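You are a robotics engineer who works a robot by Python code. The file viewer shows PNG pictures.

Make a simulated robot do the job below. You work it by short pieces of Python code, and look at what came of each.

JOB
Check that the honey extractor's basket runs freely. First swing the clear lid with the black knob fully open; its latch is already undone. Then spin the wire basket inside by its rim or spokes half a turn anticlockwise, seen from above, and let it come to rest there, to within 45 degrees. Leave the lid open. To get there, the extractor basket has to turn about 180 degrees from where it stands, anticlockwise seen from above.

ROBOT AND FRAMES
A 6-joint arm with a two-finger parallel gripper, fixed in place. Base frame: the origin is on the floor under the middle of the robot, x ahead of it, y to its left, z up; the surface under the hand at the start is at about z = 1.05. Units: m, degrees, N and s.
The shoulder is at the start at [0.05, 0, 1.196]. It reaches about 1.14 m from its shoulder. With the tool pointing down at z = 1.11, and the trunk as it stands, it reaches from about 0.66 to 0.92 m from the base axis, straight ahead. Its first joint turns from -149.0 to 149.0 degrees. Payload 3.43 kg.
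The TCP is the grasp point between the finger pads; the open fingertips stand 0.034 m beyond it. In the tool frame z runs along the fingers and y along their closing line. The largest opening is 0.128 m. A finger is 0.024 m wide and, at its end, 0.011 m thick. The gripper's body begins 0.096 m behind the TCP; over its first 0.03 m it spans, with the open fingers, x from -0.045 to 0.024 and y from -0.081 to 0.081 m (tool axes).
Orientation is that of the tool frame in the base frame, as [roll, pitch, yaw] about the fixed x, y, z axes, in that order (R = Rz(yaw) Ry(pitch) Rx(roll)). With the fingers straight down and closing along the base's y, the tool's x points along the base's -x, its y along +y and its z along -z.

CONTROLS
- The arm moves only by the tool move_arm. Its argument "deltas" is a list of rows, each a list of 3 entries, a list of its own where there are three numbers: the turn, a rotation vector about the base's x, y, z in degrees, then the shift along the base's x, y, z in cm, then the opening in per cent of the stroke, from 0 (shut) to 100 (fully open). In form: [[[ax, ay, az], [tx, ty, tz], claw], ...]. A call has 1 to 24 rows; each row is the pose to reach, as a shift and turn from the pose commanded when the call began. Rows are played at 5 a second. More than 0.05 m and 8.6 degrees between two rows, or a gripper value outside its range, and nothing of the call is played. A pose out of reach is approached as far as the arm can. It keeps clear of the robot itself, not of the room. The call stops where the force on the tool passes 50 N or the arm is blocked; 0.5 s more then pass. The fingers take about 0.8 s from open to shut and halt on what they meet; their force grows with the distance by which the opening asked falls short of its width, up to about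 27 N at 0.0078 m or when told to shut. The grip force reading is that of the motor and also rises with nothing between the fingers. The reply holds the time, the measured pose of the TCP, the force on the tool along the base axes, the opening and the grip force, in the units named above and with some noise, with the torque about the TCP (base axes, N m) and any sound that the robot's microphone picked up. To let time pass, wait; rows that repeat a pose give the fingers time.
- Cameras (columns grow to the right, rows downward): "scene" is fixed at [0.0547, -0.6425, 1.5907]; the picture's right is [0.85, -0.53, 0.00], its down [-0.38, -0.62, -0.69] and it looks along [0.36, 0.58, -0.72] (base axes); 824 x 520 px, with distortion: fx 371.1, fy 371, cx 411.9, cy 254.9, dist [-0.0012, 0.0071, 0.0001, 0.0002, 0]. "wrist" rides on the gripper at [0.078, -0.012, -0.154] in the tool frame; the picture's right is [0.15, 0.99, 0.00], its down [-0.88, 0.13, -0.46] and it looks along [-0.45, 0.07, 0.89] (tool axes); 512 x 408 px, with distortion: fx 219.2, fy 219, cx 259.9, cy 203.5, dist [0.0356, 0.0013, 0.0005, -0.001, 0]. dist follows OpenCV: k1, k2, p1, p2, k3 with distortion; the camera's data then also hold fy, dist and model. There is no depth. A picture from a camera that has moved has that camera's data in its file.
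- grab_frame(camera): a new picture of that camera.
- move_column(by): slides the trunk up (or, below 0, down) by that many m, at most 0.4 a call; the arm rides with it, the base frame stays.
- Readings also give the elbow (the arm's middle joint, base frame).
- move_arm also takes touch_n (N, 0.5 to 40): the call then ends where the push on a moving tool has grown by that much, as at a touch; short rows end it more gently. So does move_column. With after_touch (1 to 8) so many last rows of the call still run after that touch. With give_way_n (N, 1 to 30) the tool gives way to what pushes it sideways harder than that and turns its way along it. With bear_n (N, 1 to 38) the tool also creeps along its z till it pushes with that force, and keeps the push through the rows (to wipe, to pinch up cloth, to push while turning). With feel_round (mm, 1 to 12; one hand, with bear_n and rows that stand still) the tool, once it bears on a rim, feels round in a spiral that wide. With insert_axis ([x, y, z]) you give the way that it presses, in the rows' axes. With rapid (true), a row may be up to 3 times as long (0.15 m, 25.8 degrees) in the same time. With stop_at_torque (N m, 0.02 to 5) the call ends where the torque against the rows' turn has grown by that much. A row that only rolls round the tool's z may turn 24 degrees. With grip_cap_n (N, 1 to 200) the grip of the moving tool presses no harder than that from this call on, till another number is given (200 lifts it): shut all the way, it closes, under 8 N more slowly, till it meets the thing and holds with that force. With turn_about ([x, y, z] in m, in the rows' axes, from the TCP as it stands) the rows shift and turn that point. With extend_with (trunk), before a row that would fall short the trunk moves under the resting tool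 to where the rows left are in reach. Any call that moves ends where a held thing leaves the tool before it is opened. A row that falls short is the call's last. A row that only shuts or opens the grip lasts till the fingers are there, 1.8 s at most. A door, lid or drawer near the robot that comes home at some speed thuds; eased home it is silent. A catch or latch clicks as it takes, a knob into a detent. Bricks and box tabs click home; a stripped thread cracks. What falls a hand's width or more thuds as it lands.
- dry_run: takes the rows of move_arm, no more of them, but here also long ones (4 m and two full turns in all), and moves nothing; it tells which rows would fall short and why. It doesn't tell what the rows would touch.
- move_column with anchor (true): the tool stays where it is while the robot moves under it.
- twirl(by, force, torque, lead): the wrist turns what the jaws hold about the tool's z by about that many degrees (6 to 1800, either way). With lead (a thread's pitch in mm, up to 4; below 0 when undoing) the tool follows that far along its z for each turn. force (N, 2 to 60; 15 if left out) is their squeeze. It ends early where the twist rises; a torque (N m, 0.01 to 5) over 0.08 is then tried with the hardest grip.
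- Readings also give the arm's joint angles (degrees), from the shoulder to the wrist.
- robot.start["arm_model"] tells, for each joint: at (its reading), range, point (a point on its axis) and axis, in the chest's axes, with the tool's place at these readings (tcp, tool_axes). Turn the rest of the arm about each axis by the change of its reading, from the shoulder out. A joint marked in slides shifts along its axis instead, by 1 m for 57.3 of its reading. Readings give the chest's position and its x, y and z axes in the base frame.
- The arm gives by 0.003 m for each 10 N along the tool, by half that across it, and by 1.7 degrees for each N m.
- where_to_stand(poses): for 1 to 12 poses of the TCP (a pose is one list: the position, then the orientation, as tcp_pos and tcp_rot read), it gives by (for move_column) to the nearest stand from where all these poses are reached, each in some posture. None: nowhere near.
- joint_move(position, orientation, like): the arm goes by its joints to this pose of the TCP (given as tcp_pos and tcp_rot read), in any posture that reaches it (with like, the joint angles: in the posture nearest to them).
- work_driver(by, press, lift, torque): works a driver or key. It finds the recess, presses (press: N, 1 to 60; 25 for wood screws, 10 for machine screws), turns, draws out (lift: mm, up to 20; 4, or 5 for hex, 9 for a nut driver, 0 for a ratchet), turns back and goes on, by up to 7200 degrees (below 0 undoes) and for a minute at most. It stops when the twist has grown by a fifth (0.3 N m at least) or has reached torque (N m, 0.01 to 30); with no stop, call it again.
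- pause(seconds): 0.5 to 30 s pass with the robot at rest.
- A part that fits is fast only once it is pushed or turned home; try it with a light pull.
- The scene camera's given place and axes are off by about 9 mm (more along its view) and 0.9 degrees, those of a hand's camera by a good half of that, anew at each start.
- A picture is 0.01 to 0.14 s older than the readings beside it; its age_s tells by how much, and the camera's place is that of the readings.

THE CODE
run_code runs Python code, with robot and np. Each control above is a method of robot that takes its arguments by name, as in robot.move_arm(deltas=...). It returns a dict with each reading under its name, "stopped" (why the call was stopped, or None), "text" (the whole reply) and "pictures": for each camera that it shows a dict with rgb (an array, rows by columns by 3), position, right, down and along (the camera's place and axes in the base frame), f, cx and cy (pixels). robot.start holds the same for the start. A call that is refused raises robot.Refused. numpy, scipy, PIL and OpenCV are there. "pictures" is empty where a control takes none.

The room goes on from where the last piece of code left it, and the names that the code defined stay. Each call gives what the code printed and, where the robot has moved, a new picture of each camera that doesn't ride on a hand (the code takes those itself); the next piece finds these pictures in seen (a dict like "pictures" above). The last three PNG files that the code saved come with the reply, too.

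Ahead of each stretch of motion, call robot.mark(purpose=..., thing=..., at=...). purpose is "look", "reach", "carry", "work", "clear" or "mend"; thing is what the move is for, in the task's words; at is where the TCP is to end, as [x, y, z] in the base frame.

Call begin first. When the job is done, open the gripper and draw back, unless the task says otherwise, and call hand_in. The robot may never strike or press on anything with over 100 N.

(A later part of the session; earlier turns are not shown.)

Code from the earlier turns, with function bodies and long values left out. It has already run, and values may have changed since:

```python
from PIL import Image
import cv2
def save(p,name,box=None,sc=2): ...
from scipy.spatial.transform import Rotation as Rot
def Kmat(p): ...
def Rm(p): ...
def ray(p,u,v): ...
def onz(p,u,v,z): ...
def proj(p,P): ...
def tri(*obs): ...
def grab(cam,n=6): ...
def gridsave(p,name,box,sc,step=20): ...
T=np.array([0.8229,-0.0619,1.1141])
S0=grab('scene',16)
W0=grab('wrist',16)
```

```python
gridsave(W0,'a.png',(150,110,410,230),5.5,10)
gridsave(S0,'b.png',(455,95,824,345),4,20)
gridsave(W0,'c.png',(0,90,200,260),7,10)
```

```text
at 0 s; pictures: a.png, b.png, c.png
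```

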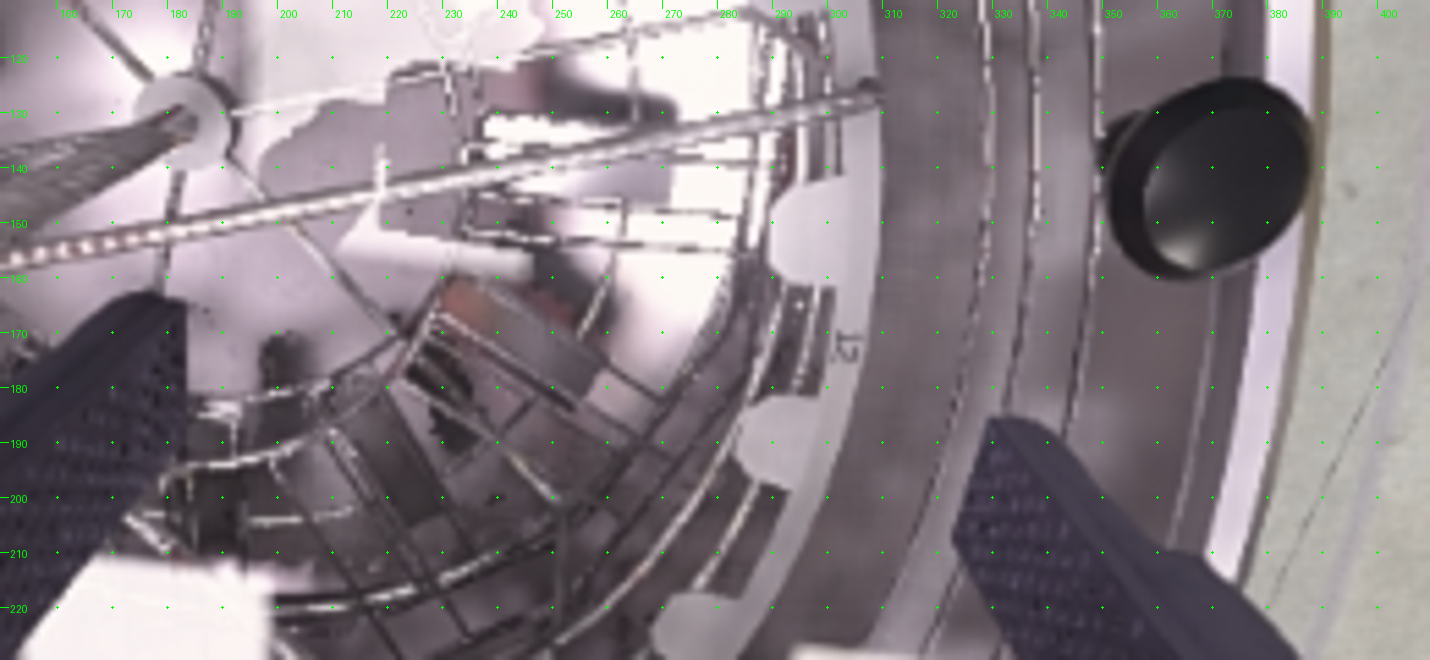

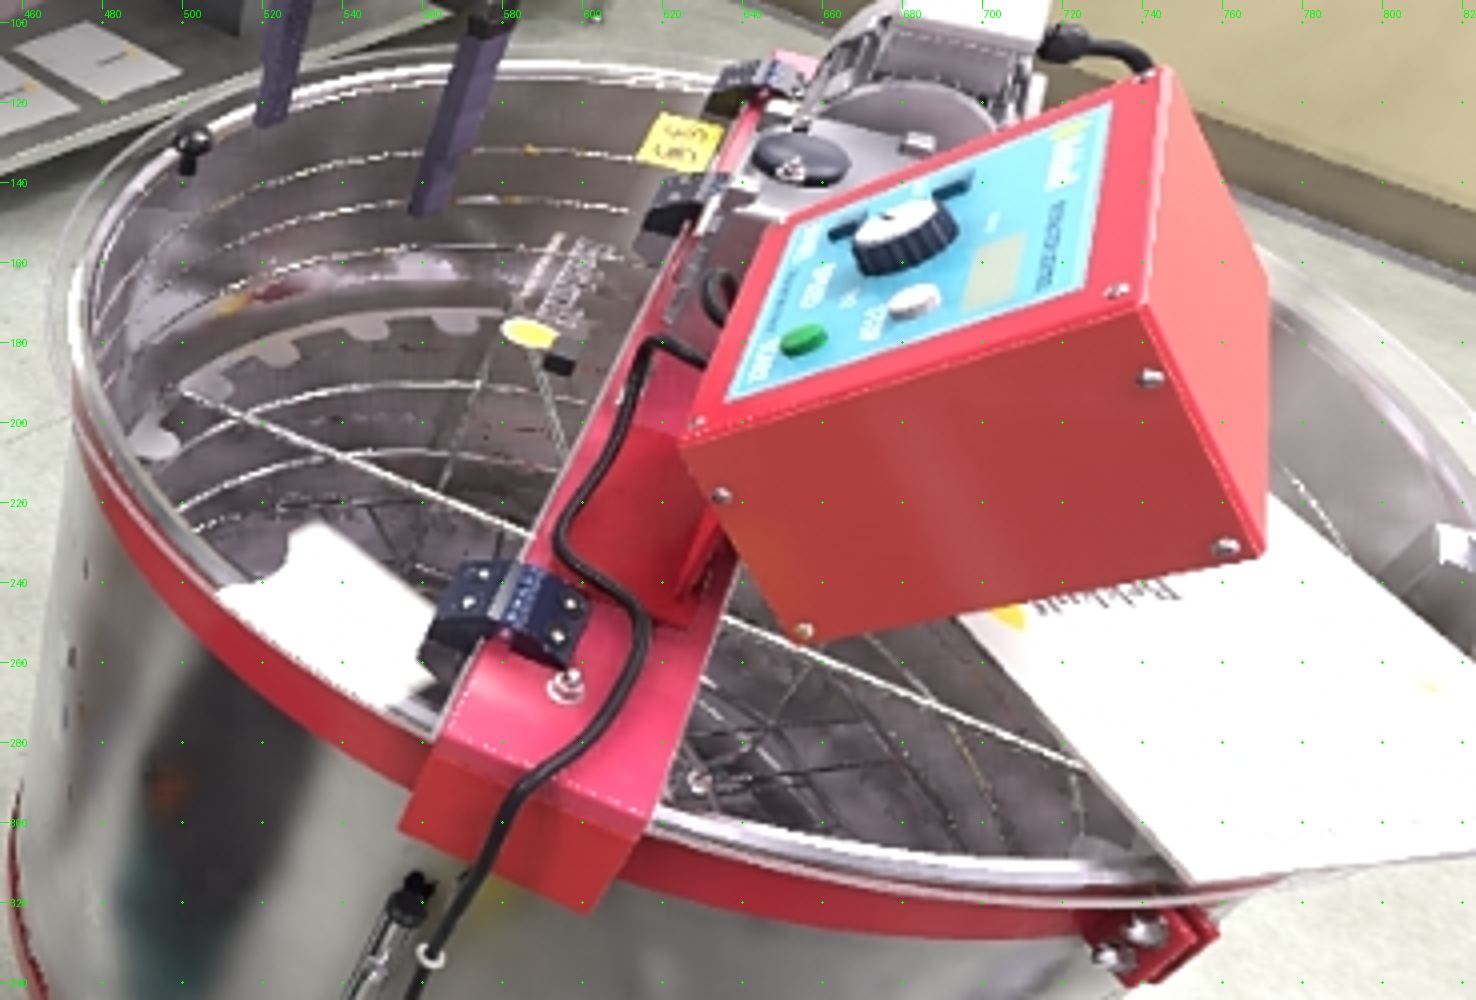

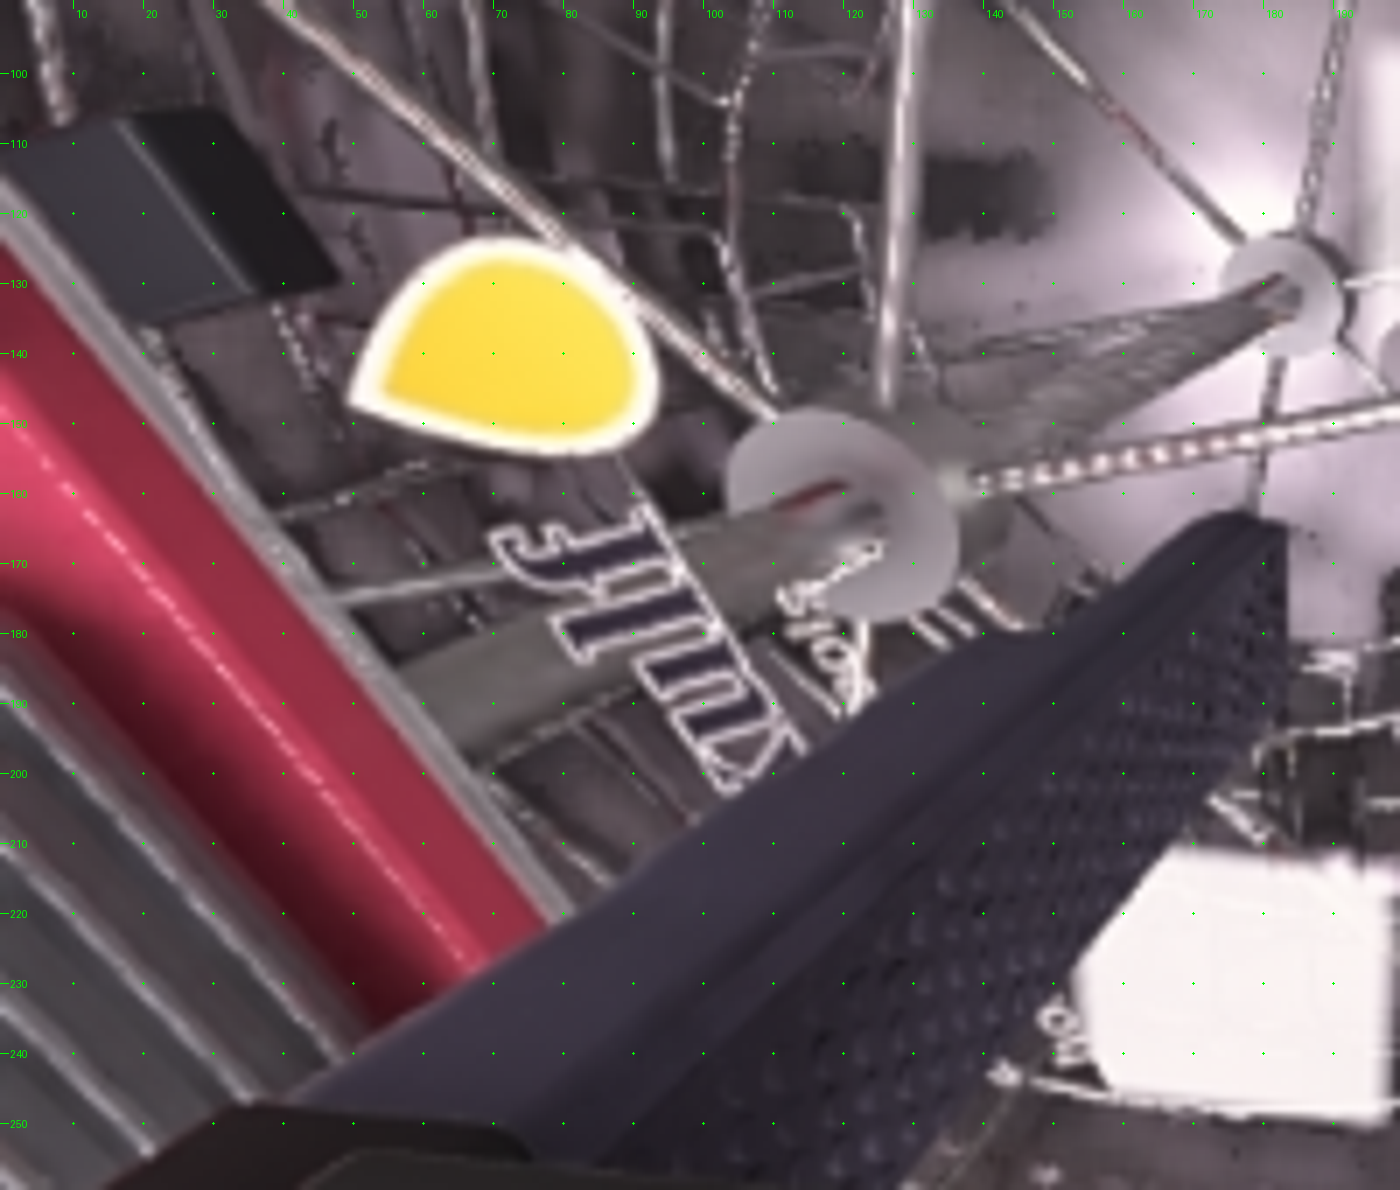

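```python
from scipy.optimize import least_squares
def adj(p,c):
    q=dict(p); R=Rm(p); U,_,Vt=np.linalg.svd(R); R=U@Vt
    q['position']=np.array(p['position'])+R.T@c[:3]
    R2=Rot.from_rotvec(np.radians(c[3:])).as_matrix()@R
    q['right'],q['down'],q['along']=R2; return q
names=dict(cx=.9,cy=-.29,psi=23,zr=1.045,Rr=.37,zl=1.055,Rl=.39,el=.05,zb=.875,Rb=.32,ab=109,kr=.33,ka=0,kz=1.08,zh=.88,zl2=.45,yx=.8,yy=-.23,fg=.064,ft=.011,fz=.034,fw=.012)
keys=list(names)
def unpack(x): return x[:6],x[6:12],dict(zip(keys,x[12:]))
def curve_res(p,pts,curve):
    uv=proj(p,curve); ok=~np.isnan(uv[:,0]); out=[]
    A=uv[:-1];B=uv[1:];m=ok[:-1]&ok[1:];A=A[m];B=B[m];D=B-A
    for q in pts:
        t=np.clip(((q-A)*D).sum(1)/(D*D).sum(1),0,1); E=q-(A+t[:,None]*D); i=np.argmin((E*E).sum(1))
        out.append((D[i,0]*E[i,1]-D[i,1]*E[i,0])/np.linalg.norm(D[i]))
    return np.array(out)
th=np.radians(np.arange(0,361,1.))
def circ(m,R,z): return np.c_[m['cx']+R*np.cos(th),m['cy']+R*np.sin(th),np.full(len(th),z)]
def pol(m,r,a,z): return np.array([m['cx']+r*np.cos(np.radians(a)),m['cy']+r*np.sin(np.radians(a)),z])
def loc(m,a,r,z):
    c,s=np.cos(np.radians(m['psi'])),np.sin(np.radians(m['psi'])); return np.array([m['cx']+a*c-r*s,m['cy']+a*s+r*c,z])
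def line(A,B): return A+np.linspace(0,1,40)[:,None]*(B-A)
def res0(x,det=False):
    cs,cw,m=unpack(x); S=adj(S0,cs); W=adj(W0,cw); r={}
    r['pri']=np.r_[cs[:3]/[.005,.005,.008],cs[3:]/.55,cw[:3]/.003,cw[3:]/.3,(m['fg']-.064)/.002,(m['ft']-.011)/.002,(m['fz']-.034)/.001,(m['fw']-.012)/.001,m['ka']/.01,(m['zh']-m['zb']-.01)/.01]
    F=lambda sy,sx,o: T+[sx*m['fw'],sy*(m['fg']+o*m['ft']),-m['fz']]
    r['fs']=(proj(S,[F(1,-1,0),F(1,-1,1),F(1,1,0),F(-1,-1,0),F(-1,-1,1),F(-1,1,1)])-[(520.3,126.7),(517.6,125),(526.2,124.5),(556.3,147.2),(559,149),(565.3,146.8)]).ravel()/.7
    r['fw']=(proj(W,[F(1,-1,0),F(1,-1,1),F(1,1,0),F(-1,-1,0),F(-1,-1,1),F(-1,1,0)])-[(329,185),(338.5,186.5),(322.5,207),(183.5,164),(172.5,162),(183.5,187.5)]).ravel()/1.5
    K=loc(m,m['ka'],m['kr'],m['kz'])
    r['knob']=np.r_[(proj(S,K)[0]-(502.7,129.7))/.5,(proj(W,K)[0]-(369.4,142))/1,(proj(S,loc(m,m['ka'],m['kr'],m['zl']))[0]-(501.2,137.6))/.8]
    Y=np.array([m['yx'],m['yy'],m['zl']]); r['y']=np.r_[(proj(S,Y)[0]-(594.7,178.2))/.7,proj(W,Y)[0]-(49,147.5)]
    r['rimS']=curve_res(S,np.array([(490,139.5),(495,134),(510,125),(530,117.5),(550,112.8),(565,111),(590,110.7),(620,113),(474,167),(477,156),(630,299.5),(680,309),(720,311.3)]),circ(m,m['Rr'],m['zr']))/1.
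    r['rimW']=curve_res(W,np.array([(383.5,115),(380,175),(374,205),(383,70),(378,30),(346,272)]),circ(m,m['Rr'],m['zr']))/2
    r['lidS']=curve_res(S,np.array([(490,129),(500,122.3),(540,109),(560,106.6),(600,106.5),(466.5,170),(660,314.5),(720,320.7),(800,176)]),circ(m,m['Rl'],m['zl']-.002))/1.
    r['lidW']=curve_res(W,np.array([(410,5),(413,50),(414,78),(400,190),(392,222)]),circ(m,m['Rl'],m['zl']-.002))/1.5
    E=line(loc(m,-.45,m['el'],m['zl']-.002),loc(m,.45,m['el'],m['zl']-.002))
    r['eS']=curve_res(S,np.array([(563.5,278),(573,258.5),(588,227.5),(603,197),(615,174),(625,153.5)]),E)/.7
    r['eW']=curve_res(W,np.array([(1,119),(40,171),(78,220)]),E)/1.5
    r['bS']=curve_res(S,np.array([(510,184),(530,176.3),(560,171.5),(578,171.3)]),circ(m,m['Rb'],m['zb']))/1
    r['bW']=curve_res(W,np.array([(310,140),(307,180),(296,215),(303,80),(283,35),(262,3),(270,250)]),circ(m,m['Rb'],m['zb']))/1
    sp=lambda k: line(pol(m,0,0,m['zb']+.004),pol(m,.34,m['ab']+60*k,m['zb']+.004))
    r['s0S']=curve_res(S,np.array([(501,192.5),(540,208.3),(585,227.5)]),sp(0))/.7
    r['s3S']=curve_res(S,np.array([(637,249.5),(680,267.5),(722,285)]),sp(3))/.7
    r['s5S']=curve_res(S,np.array([(588.5,185),(593,198)]),sp(5))/.7
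    r['s0W']=curve_res(W,np.array([(140,158.5),(200,148),(260,136),(305,127.8)]),sp(0))
    r['s1W']=curve_res(W,np.array([(126.3,145),(129,95),(134,10)]),sp(1))
    r['s2W']=curve_res(W,np.array([(108,147),(70,115),(40,91),(5,61)]),sp(2))
    r['s3W']=curve_res(W,np.array([(50,174.5),(70,171)]),sp(3))
    r['s5W']=curve_res(W,np.array([(140,176),(176,206),(220,244)]),sp(5))/1.5
    r['hub']=np.r_[proj(W,pol(m,0,0,m['zh']))[0]-(120,163),proj(W,pol(m,0,0,m['zl2']))[0]-(182.5,131.5)]
    if det: return r
    return np.concatenate(list(r.values()))
x0=np.r_[np.zeros(12),list(names.values())]
sc=np.r_[[.01]*3,[1]*3,[.01]*3,[1]*3,[1 if k in('psi','ab') else .01 for k in keys]]
sol=least_squares(res0,x0,x_scale=sc,loss='soft_l1',diff_step=None)
cs,cw,m=unpack(sol.x); sd=np.sqrt(np.diag(np.linalg.inv(sol.jac.T@sol.jac)))
print(cs,cw); print({k:(round(v,4),round(s_,4)) for (k,v),s_ in zip(m.items(),sd[12:])})
for k,v in res0(sol.x,True).items(): print(k,v.round(1))
S=adj(S0,cs);W=adj(W0,cw)
def toloc(P):
    c,s=np.cos(np.radians(m['psi'])),np.sin(np.radians(m['psi'])); d=np.asarray(P)-[m['cx'],m['cy'],0]
    return np.stack([d[...,0]*c+d[...,1]*s,-d[...,0]*s+d[...,1]*c,d[...,2]],-1)
for z in (1.06,1.07,1.08,1.09,1.10):
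    print(z,'pins',toloc(onz(S,580.7,252.7,z)),toloc(onz(S,645.7,117.6,z)),'bridge',toloc(onz(S,566,278,z)),toloc(onz(S,617,299,z)),toloc(onz(S,648,107,z)),toloc(onz(W,40,193,z)))
```

```text
[-0.0003  0.0096  0.0012  0.151   0.0534 -0.867 ] [ 0.0044  0.0013  0.0037 -0.2799 -0.0626  0.1254]
{'cx': (np.float64(0.8992), np.float64(0.0022)), 'cy': (np.float64(-0.3002), np.float64(0.002)), 'psi': (np.float64(24.0505), np.float64(0.3111)), 'zr': (np.float64(1.0429), np.float64(0.0021)), 'Rr': (np.float64(0.3791), np.float64(0.003)), 'zl': (np.float64(1.0508), np.float64(0.002)), 'Rl': (np.float64(0.4002), np.float64(0.0031)), 'el': (np.float64(0.0427), np.float64(0.0015)), 'zb': (np.float64(0.8577), np.float64(0.0029)), 'Rb': (np.float64(0.3429), np.float64(0.0029)), 'ab': (np.float64(109.0815), np.float64(0.2816)), 'kr': (np.float64(0.3513), np.float64(0.003)), 'ka': (np.float64(0.0162), np.float64(0.0028)), 'kz': (np.float64(1.0739), np.float64(0.0026)), 'zh': (np.float64(0.8751), np.float64(0.0043)), 'zl2': (np.float64(0.5187), np.float64(0.0125)), 'yx': (np.float64(0.8246), np.float64(0.0017)), 'yy': (np.float64(-0.2575), np.float64(0.0023)), 'fg': (np.float64(0.0647), np.float64(0.0008)), 'ft': (np.float64(0.0096), np.float64(0.001)), 'fz': (np.float64(0.0337), np.float64(0.0011)), 'fw': (np.float64(0.0114), np.float64(0.0005))}
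pri [-0.1  1.9  0.2  0.3  0.1 -1.6  1.5  0.4  1.2 -0.9 -0.2  0.4  0.4 -0.7
 -0.3 -0.6  1.6  0.7]
fs [-0.3  0.1  0.   0.5 -0.1  0.1 -0.3  0.4 -0.1  0.2 -0.1 -0.4]
fw [-0.1  0.   0.5  0.  -0.4  0.   0.   0.1 -0.3  0.3  0.2  0.5]
knob [-0.5 -0.5 -0.5 -0.1 -0.1 -0.6]
y [ 4.8  3.7  1.  -0.4]
rimS [-0.6  0.2  0.  -0.   0.3  0.3 -0.2 -0.5  1.   0.9  0.5 -0.3 -0.8]
rimW [-0.6  0.   0.1  0.1  0.  -0.2]
lidS [ 0.3  0.7  0.5  0.1 -0.5 -0.1  1.4  0.3  0. ]
lidW [-0.4 -0.4 -0.  -0.4  0.7]
eS [ 0.4  0.2 -0.3 -0.4  0.3  0.1]
eW [-1.5  0.1  0.5]
bS [-2.5 -3.2 -3.4 -3.4]
bW [ 0.3  1.2  2.2  2.2 -0.5 -3.3  1. ]
s0S [0.2 0.9 0.5]
s3S [-0.3 -0.2 -0.2]
s5S [-0.9 -0.1]
s0W [-0.2  0.2 -0.5  0. ]
s1W [ 0.5 -0.3  0.1]
s2W [ 0.4  0.4 -0.3  0.4]
s3W [0.1 0.1]
s5W [0.7 0.4 0.4]
hub [0.5 0.6 0.3 0.6]
1.06 pins [-0.3242  0.0344  1.06  ] [0.3284 0.0353 1.06  ] bridge [-0.4025  0.0382  1.06  ] [-0.4016 -0.0501  1.06  ] [0.4046 0.0426 1.06  ] [-0.0145  0.0387  1.06  ]
1.07 pins [-0.3355  0.0343  1.07  ] [0.3046 0.0352 1.07  ] bridge [-0.4124  0.038   1.07  ] [-0.4114 -0.0486  1.07  ] [0.3793 0.0423 1.07  ] [-0.016  0.05   1.07 ]
1.08 pins [-0.3468  0.0342  1.08  ] [0.2808 0.035  1.08  ] bridge [-0.4222  0.0378  1.08  ] [-0.4213 -0.0471  1.08  ] [0.3541 0.0421 1.08  ] [-0.0175  0.0614  1.08  ]
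1.09 pins [-0.3581  0.034   1.09  ] [0.257  0.0349 1.09  ] bridge [-0.432   0.0376  1.09  ] [-0.4311 -0.0456  1.09  ] [0.3288 0.0418 1.09  ] [-0.019   0.0728  1.09  ]
1.1 pins [-0.3694  0.0339  1.1   ] [0.2332 0.0348 1.1   ] bridge [-0.4418  0.0374  1.1   ] [-0.4409 -0.0441  1.1   ] [0.3036 0.0415 1.1   ] [-0.0205  0.0842  1.1   ]
at 0 s; pictures: none, as the robot has not moved
```

```python
names.update(zs=.87,zsh=.87); keys=list(names)
def res1(x,det=False):
    r=res0(x,True); cs,cw,m=unpack(x); S=adj(S0,cs); W=adj(W0,cw)
    r['pri'][-1]=0
    Y=np.array([m['yx'],m['yy'],m['zl']]); r['y']=np.r_[(proj(S,Y)[0]-(587,177.7))/.7,(proj(W,Y)[0]-(74,140.5))/1.5]
    sp=lambda k: line(pol(m,0,0,m['zsh']),pol(m,.34,m['ab']+60*k,m['zs']))
    r['s0S']=curve_res(S,np.array([(501,192.5),(540,208.3),(585,227.5)]),sp(0))/.7
    r['s3S']=curve_res(S,np.array([(637,249.5),(680,267.5),(722,285)]),sp(3))/.7
    r['s5S']=curve_res(S,np.array([(588.5,185),(593,198)]),sp(5))/.7
    r['s0W']=curve_res(W,np.array([(140,158.5),(200,148),(260,136),(305,127.8)]),sp(0))
    r['s1W']=curve_res(W,np.array([(126.3,145),(129,95),(134,10)]),sp(1))
    r['s2W']=curve_res(W,np.array([(108,147),(70,115),(40,91),(5,61)]),sp(2))
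    r['s3W']=curve_res(W,np.array([(50,174.5),(70,171)]),sp(3))
    r['s5W']=curve_res(W,np.array([(140,176),(176,206),(220,244)]),sp(5))/1.5
    r['bW']=curve_res(W,np.array([(310,140),(307,180),(296,212),(302,80),(284,35),(270,247)]),circ(m,m['Rb'],m['zb']))/1.5
    if det: return r
    return np.concatenate(list(r.values()))
x1=np.r_[sol.x,.87,.87]; sc=np.r_[sc,.01,.01]
sol=least_squares(res1,x1,x_scale=sc,loss='soft_l1')
cs,cw,m=unpack(sol.x); sd=np.sqrt(np.diag(np.linalg.inv(sol.jac.T@sol.jac)))
print(cs,cw); print({k:(round(float(v),4),round(float(s_),4)) for (k,v),s_ in zip(m.items(),sd[12:])})
for k,v in res1(sol.x,True).items(): print(k,v.round(1))
S=adj(S0,cs);W=adj(W0,cw)
for z in (1.06,1.07,1.08):
    print(z,'pins',toloc(onz(S,580.7,252.7,z)),toloc(onz(S,645.7,117.6,z)),'bridge',toloc(onz(S,566,278,z)),toloc(onz(S,617,299,z)),toloc(onz(S,648,107,z)),toloc(onz(W,40,193,z)))
from PIL import ImageDraw
def overlay(p,curves,name,box,sc):
    im=Image.fromarray(p['rgb']).crop(box); im=im.resize((int(im.width*sc),int(im.height*sc)),Image.BICUBIC); d=ImageDraw.Draw(im)
    for c in curves:
        uv=(proj(p,c)+.5-box[:2])*sc
        for q in uv:
            if not np.isnan(q[0]) and abs(q).max()<5000: d.ellipse([q[0]-1.2,q[1]-1.2,q[0]+1.2,q[1]+1.2],fill=(0,255,0))
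    im.save(name)
def spokes(ab): return [line(pol(m,0,0,m['zsh']),pol(m,m['Rb'],ab+60*k,m['zs']))[::2] for k in range(6)]
cv=[circ(m,m['Rr'],m['zr'])[::3],circ(m,m['Rl'],m['zl'])[::3],circ(m,m['Rb'],m['zb'])[::3]]+spokes(m['ab'])
overlay(S,cv,'a.png',(455,70,824,345),4); overlay(W,cv,'b.png',(0,0,512,320),2.8)
print('knob',loc(m,m['ka'],m['kr'],m['kz']),'cam',toloc(S['position']))
```

```text
[-0.0005  0.0062  0.0006  0.3277  0.055  -0.926 ] [ 0.0039  0.0011  0.0036 -0.2217 -0.1875  0.0989]
{'cx': (0.899, 0.0022), 'cy': (-0.2992, 0.002), 'psi': (23.9756, 0.3059), 'zr': (1.0424, 0.0021), 'Rr': (0.3784, 0.0029), 'zl': (1.05, 0.0019), 'Rl': (0.3998, 0.003), 'el': (0.0417, 0.0015), 'zb': (0.8388, 0.0044), 'Rb': (0.3477, 0.0032), 'ab': (109.0719, 0.2762), 'kr': (0.3505, 0.0029), 'ka': (0.0156, 0.0027), 'kz': (1.0737, 0.0026), 'zh': (0.8762, 0.0042), 'zl2': (0.5182, 0.0123), 'yx': (0.8144, 0.0017), 'yy': (-0.2345, 0.0018), 'fg': (0.0647, 0.0008), 'ft': (0.0096, 0.001), 'fz': (0.0337, 0.001), 'fw': (0.0113, 0.0005), 'zs': (0.862, 0.0032), 'zsh': (0.8623, 0.0033)}
pri [-0.1  1.2  0.1  0.6  0.1 -1.7  1.3  0.4  1.2 -0.7 -0.6  0.3  0.4 -0.7
 -0.3 -0.7  1.6  0. ]
fs [-0.3  0.1  0.   0.5 -0.1 -0.  -0.3  0.5 -0.   0.3 -0.1 -0.3]
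fw [-0.1 -0.   0.5 -0.  -0.4 -0.   0.1  0.1 -0.3  0.3  0.2  0.5]
knob [-0.5 -0.5 -0.5 -0.1 -0.2 -0.4]
y [ 0.5  0.3  0.5 -0.3]
rimS [-0.6  0.2 -0.1 -0.1  0.2  0.2 -0.3 -0.7  1.   0.9  0.3 -0.4 -0.7]
rimW [-0.5  0.1  0.2  0.2  0.  -0. ]
lidS [ 0.2  0.6  0.4  0.  -0.6 -0.2  0.9  0.1  0.6]
lidW [-0.4 -0.4 -0.  -0.3  0.9]
eS [ 0.4  0.2 -0.3 -0.5  0.2 -0. ]
eW [-1.2  0.4  0.7]
bS [-0.4 -0.4 -0.1  0.2]
bW [-0.3  0.8  1.1 -0.1 -0.7  0.6]
s0S [-0.2  0.6  0.1]
s3S [ 0.1  0.  -0.1]
s5S [-0.8  0. ]
s0W [-0.2  0.3 -0.4  0.1]
s1W [ 0.5 -0.3 -0. ]
s2W [ 0.3  0.4 -0.4  0.4]
s3W [-0.1 -0. ]
s5W [0.8 0.4 0.5]
hub [0.3 0.6 0.2 0.4]
1.06 pins [-0.3232  0.0334  1.06  ] [0.326  0.0346 1.06  ] bridge [-0.4015  0.0371  1.06  ] [-0.4004 -0.0514  1.06  ] [0.4015 0.042  1.06  ] [-0.0147  0.0381  1.06  ]
1.07 pins [-0.3344  0.0333  1.07  ] [0.3025 0.0345 1.07  ] bridge [-0.4112  0.0369  1.07  ] [-0.4101 -0.0499  1.07  ] [0.3765 0.0417 1.07  ] [-0.0162  0.0494  1.07  ]
1.08 pins [-0.3457  0.0331  1.08  ] [0.2789 0.0344 1.08  ] bridge [-0.421   0.0368  1.08  ] [-0.4199 -0.0484  1.08  ] [0.3515 0.0414 1.08  ] [-0.0177  0.0608  1.08  ]
knob [0.7709 0.0274 1.0737] cam [-0.9146  0.0276  1.586 ]
at 0 s; pictures: a.png, b.png
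```

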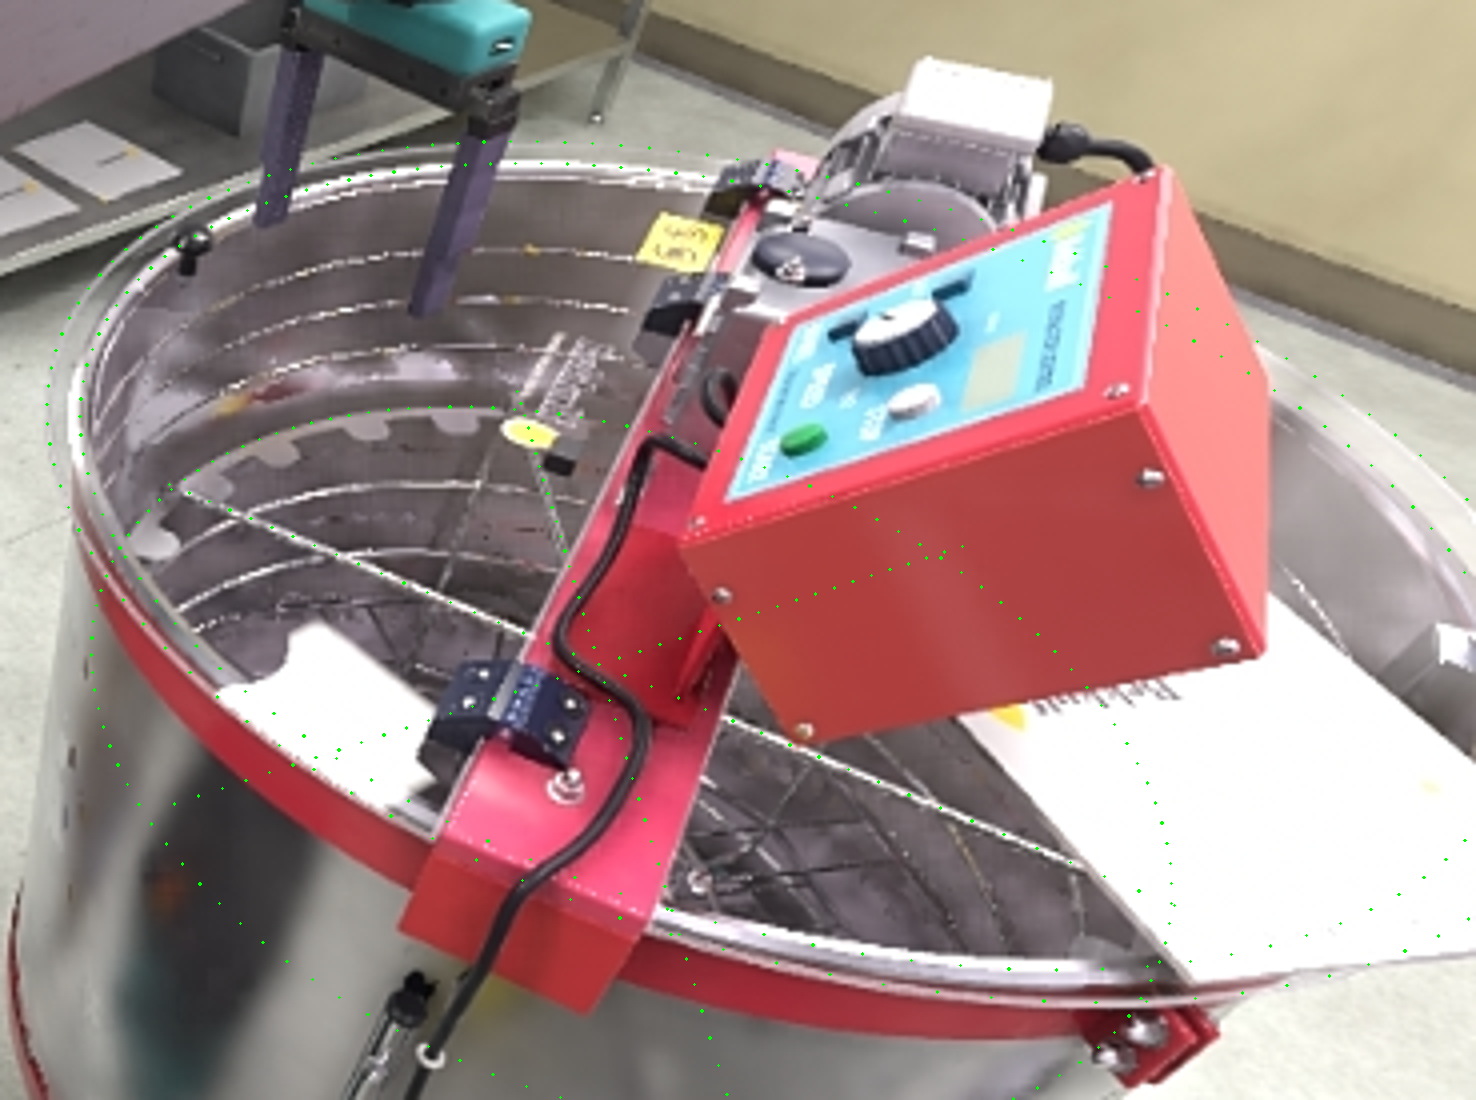

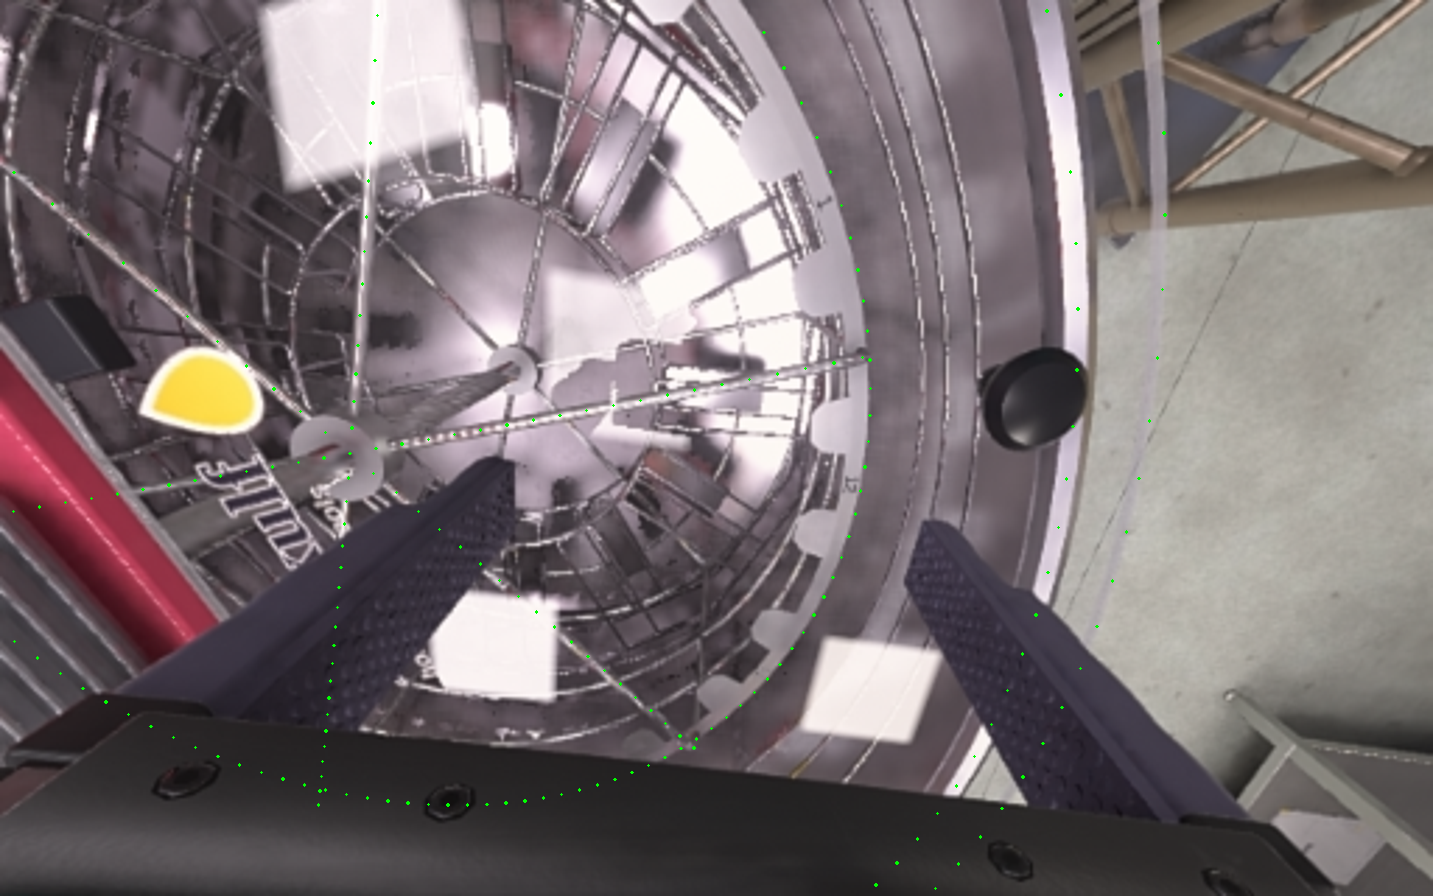

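```python
sh=np.array([0.05,0,1.1945]); el=np.array([0.7273,-0.0539,1.3387]); b=(el-sh)/np.linalg.norm(el-sh)
l=np.cross([0,0,1],b); l/=np.linalg.norm(l); u=np.cross(b,l)
def boxl(c,ax,lo,hi):
    out=[];P=lambda i,j,k: c+ax[0]*(lo[0],hi[0])[i]+ax[1]*(lo[1],hi[1])[j]+ax[2]*(lo[2],hi[2])[k]
    for i in (0,1):
        for j in (0,1): out+= [line(P(0,i,j),P(1,i,j))[::3],line(P(i,0,j),P(i,1,j))[::3],line(P(i,j,0),P(i,j,1))[::3]]
    return out
cv=boxl(el,[b,l,u],[-.3,-.04,-.05],[0,.04,.05])+[W['position'][None],(el+b*.1)[None]]
overlay(S,cv,'a.png',(390,0,610,160),6)
gridsave(S0,'b.png',(490,0,610,110),11,10)
print(proj(S,W['position']),proj(S,el),proj(S,el+b*.1))
```

```text
[[538.9199  69.8795]] [[534.6115  32.097 ]] [[573.1531  13.3813]]
at 0 s; pictures: a.png, b.png
```

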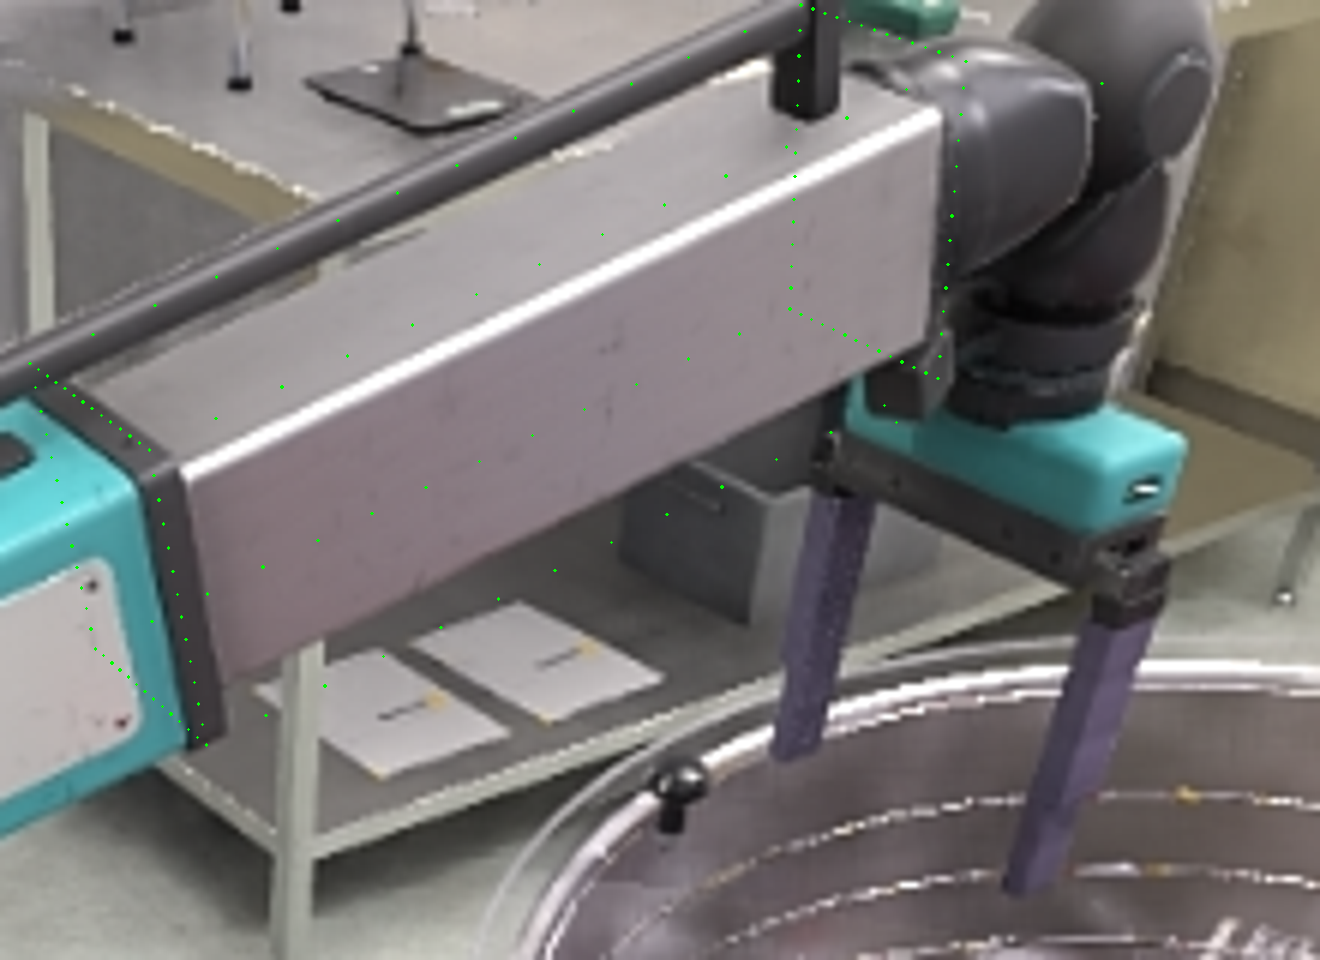

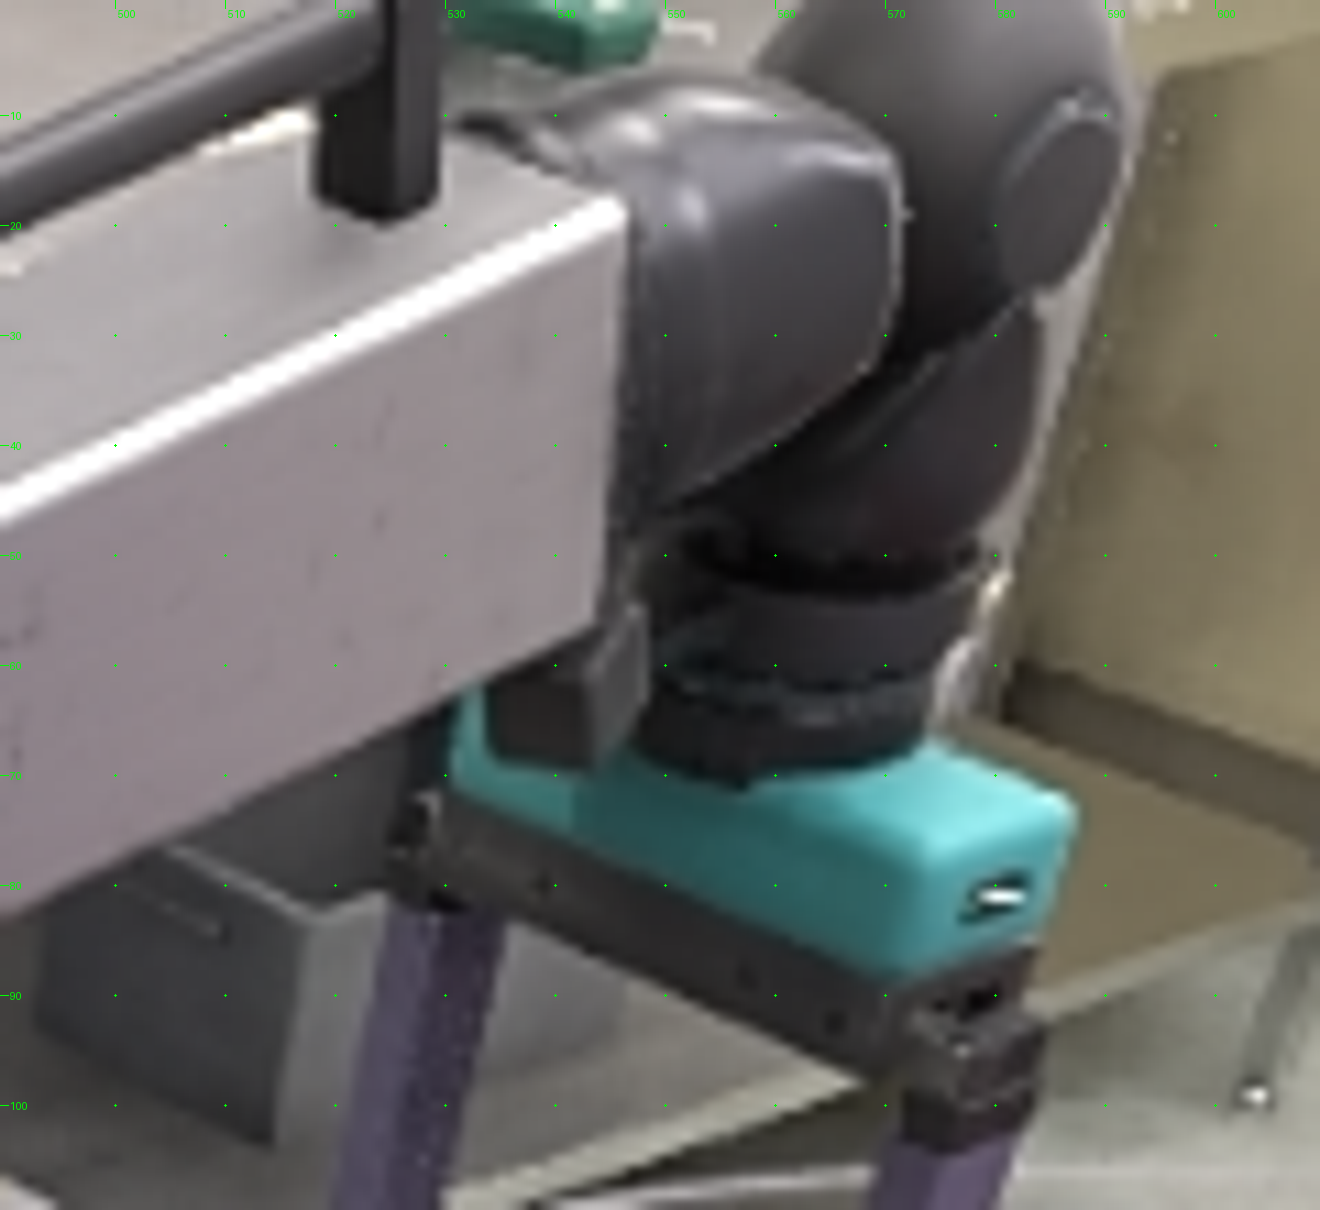

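```python
def ona(p,u,v,a):
    o,d=ray(p,u,v); o2=toloc(o); d2=toloc(o+d)-o2; return o2+d2*(a-o2[0])/d2[0]
print('post',toloc(onz(S,627,252,1.06)),toloc(onz(S,596,238,1.06)))
for a in (-.40,-.35,-.3):
    print(a,[ona(S,*q,a) for q in [(624.5,204),(741,170),(771,233),(654,256.5)]])
for a in (-.25,-.2,-.15):
    print(a,[ona(S,*q,a) for q in [(650,149),(747,112),(772,165)]])
print('gear cap',ona(S,655,133,0),'term box',ona(S,680,96,.12),ona(S,715,100,.12))
print('truss',[onz(S,*q,0) for q in [(312,328),(383,322),(318,275)]])
```

```text
post [-0.273  -0.0409  1.06  ] [-0.2657  0.0196  1.06  ]
-0.4 [array([-0.4   ,  0.0072,  1.2443]), array([-0.4   , -0.0851,  1.3345]), array([-0.4   , -0.1515,  1.2682]), array([-0.4   , -0.0617,  1.1739])]
-0.35 [array([-0.35  ,  0.0052,  1.211 ]), array([-0.35  , -0.0961,  1.31  ]), array([-0.35  , -0.1689,  1.2373]), array([-0.35  , -0.0704,  1.1338])]
-0.3 [array([-0.3   ,  0.0032,  1.1778]), array([-0.3   , -0.107 ,  1.2856]), array([-0.3   , -0.1863,  1.2064]), array([-0.3   , -0.0791,  1.0938])]
-0.25 [array([-0.25  ,  0.0053,  1.2574]), array([-0.25  , -0.0813,  1.3414]), array([-0.25  , -0.1453,  1.2792])]
-0.2 [array([-0.2   ,  0.0036,  1.2327]), array([-0.2   , -0.0895,  1.323 ]), array([-0.2   , -0.1583,  1.2561])]
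-0.15 [array([-0.15  ,  0.002 ,  1.2079]), array([-0.15  , -0.0977,  1.3046]), array([-0.15  , -0.1713,  1.233 ])]
gear cap [0.     0.0026 1.171 ] term box [ 0.12   -0.012   1.2104] [ 0.12   -0.0774  1.2163]
truss [array([0.1545, 0.4721, 0.    ]), array([0.4679, 0.3104, 0.    ]), array([ 0.3144,  0.7783, -0.    ])]
at 0 s; pictures: none, as the robot has not moved
```

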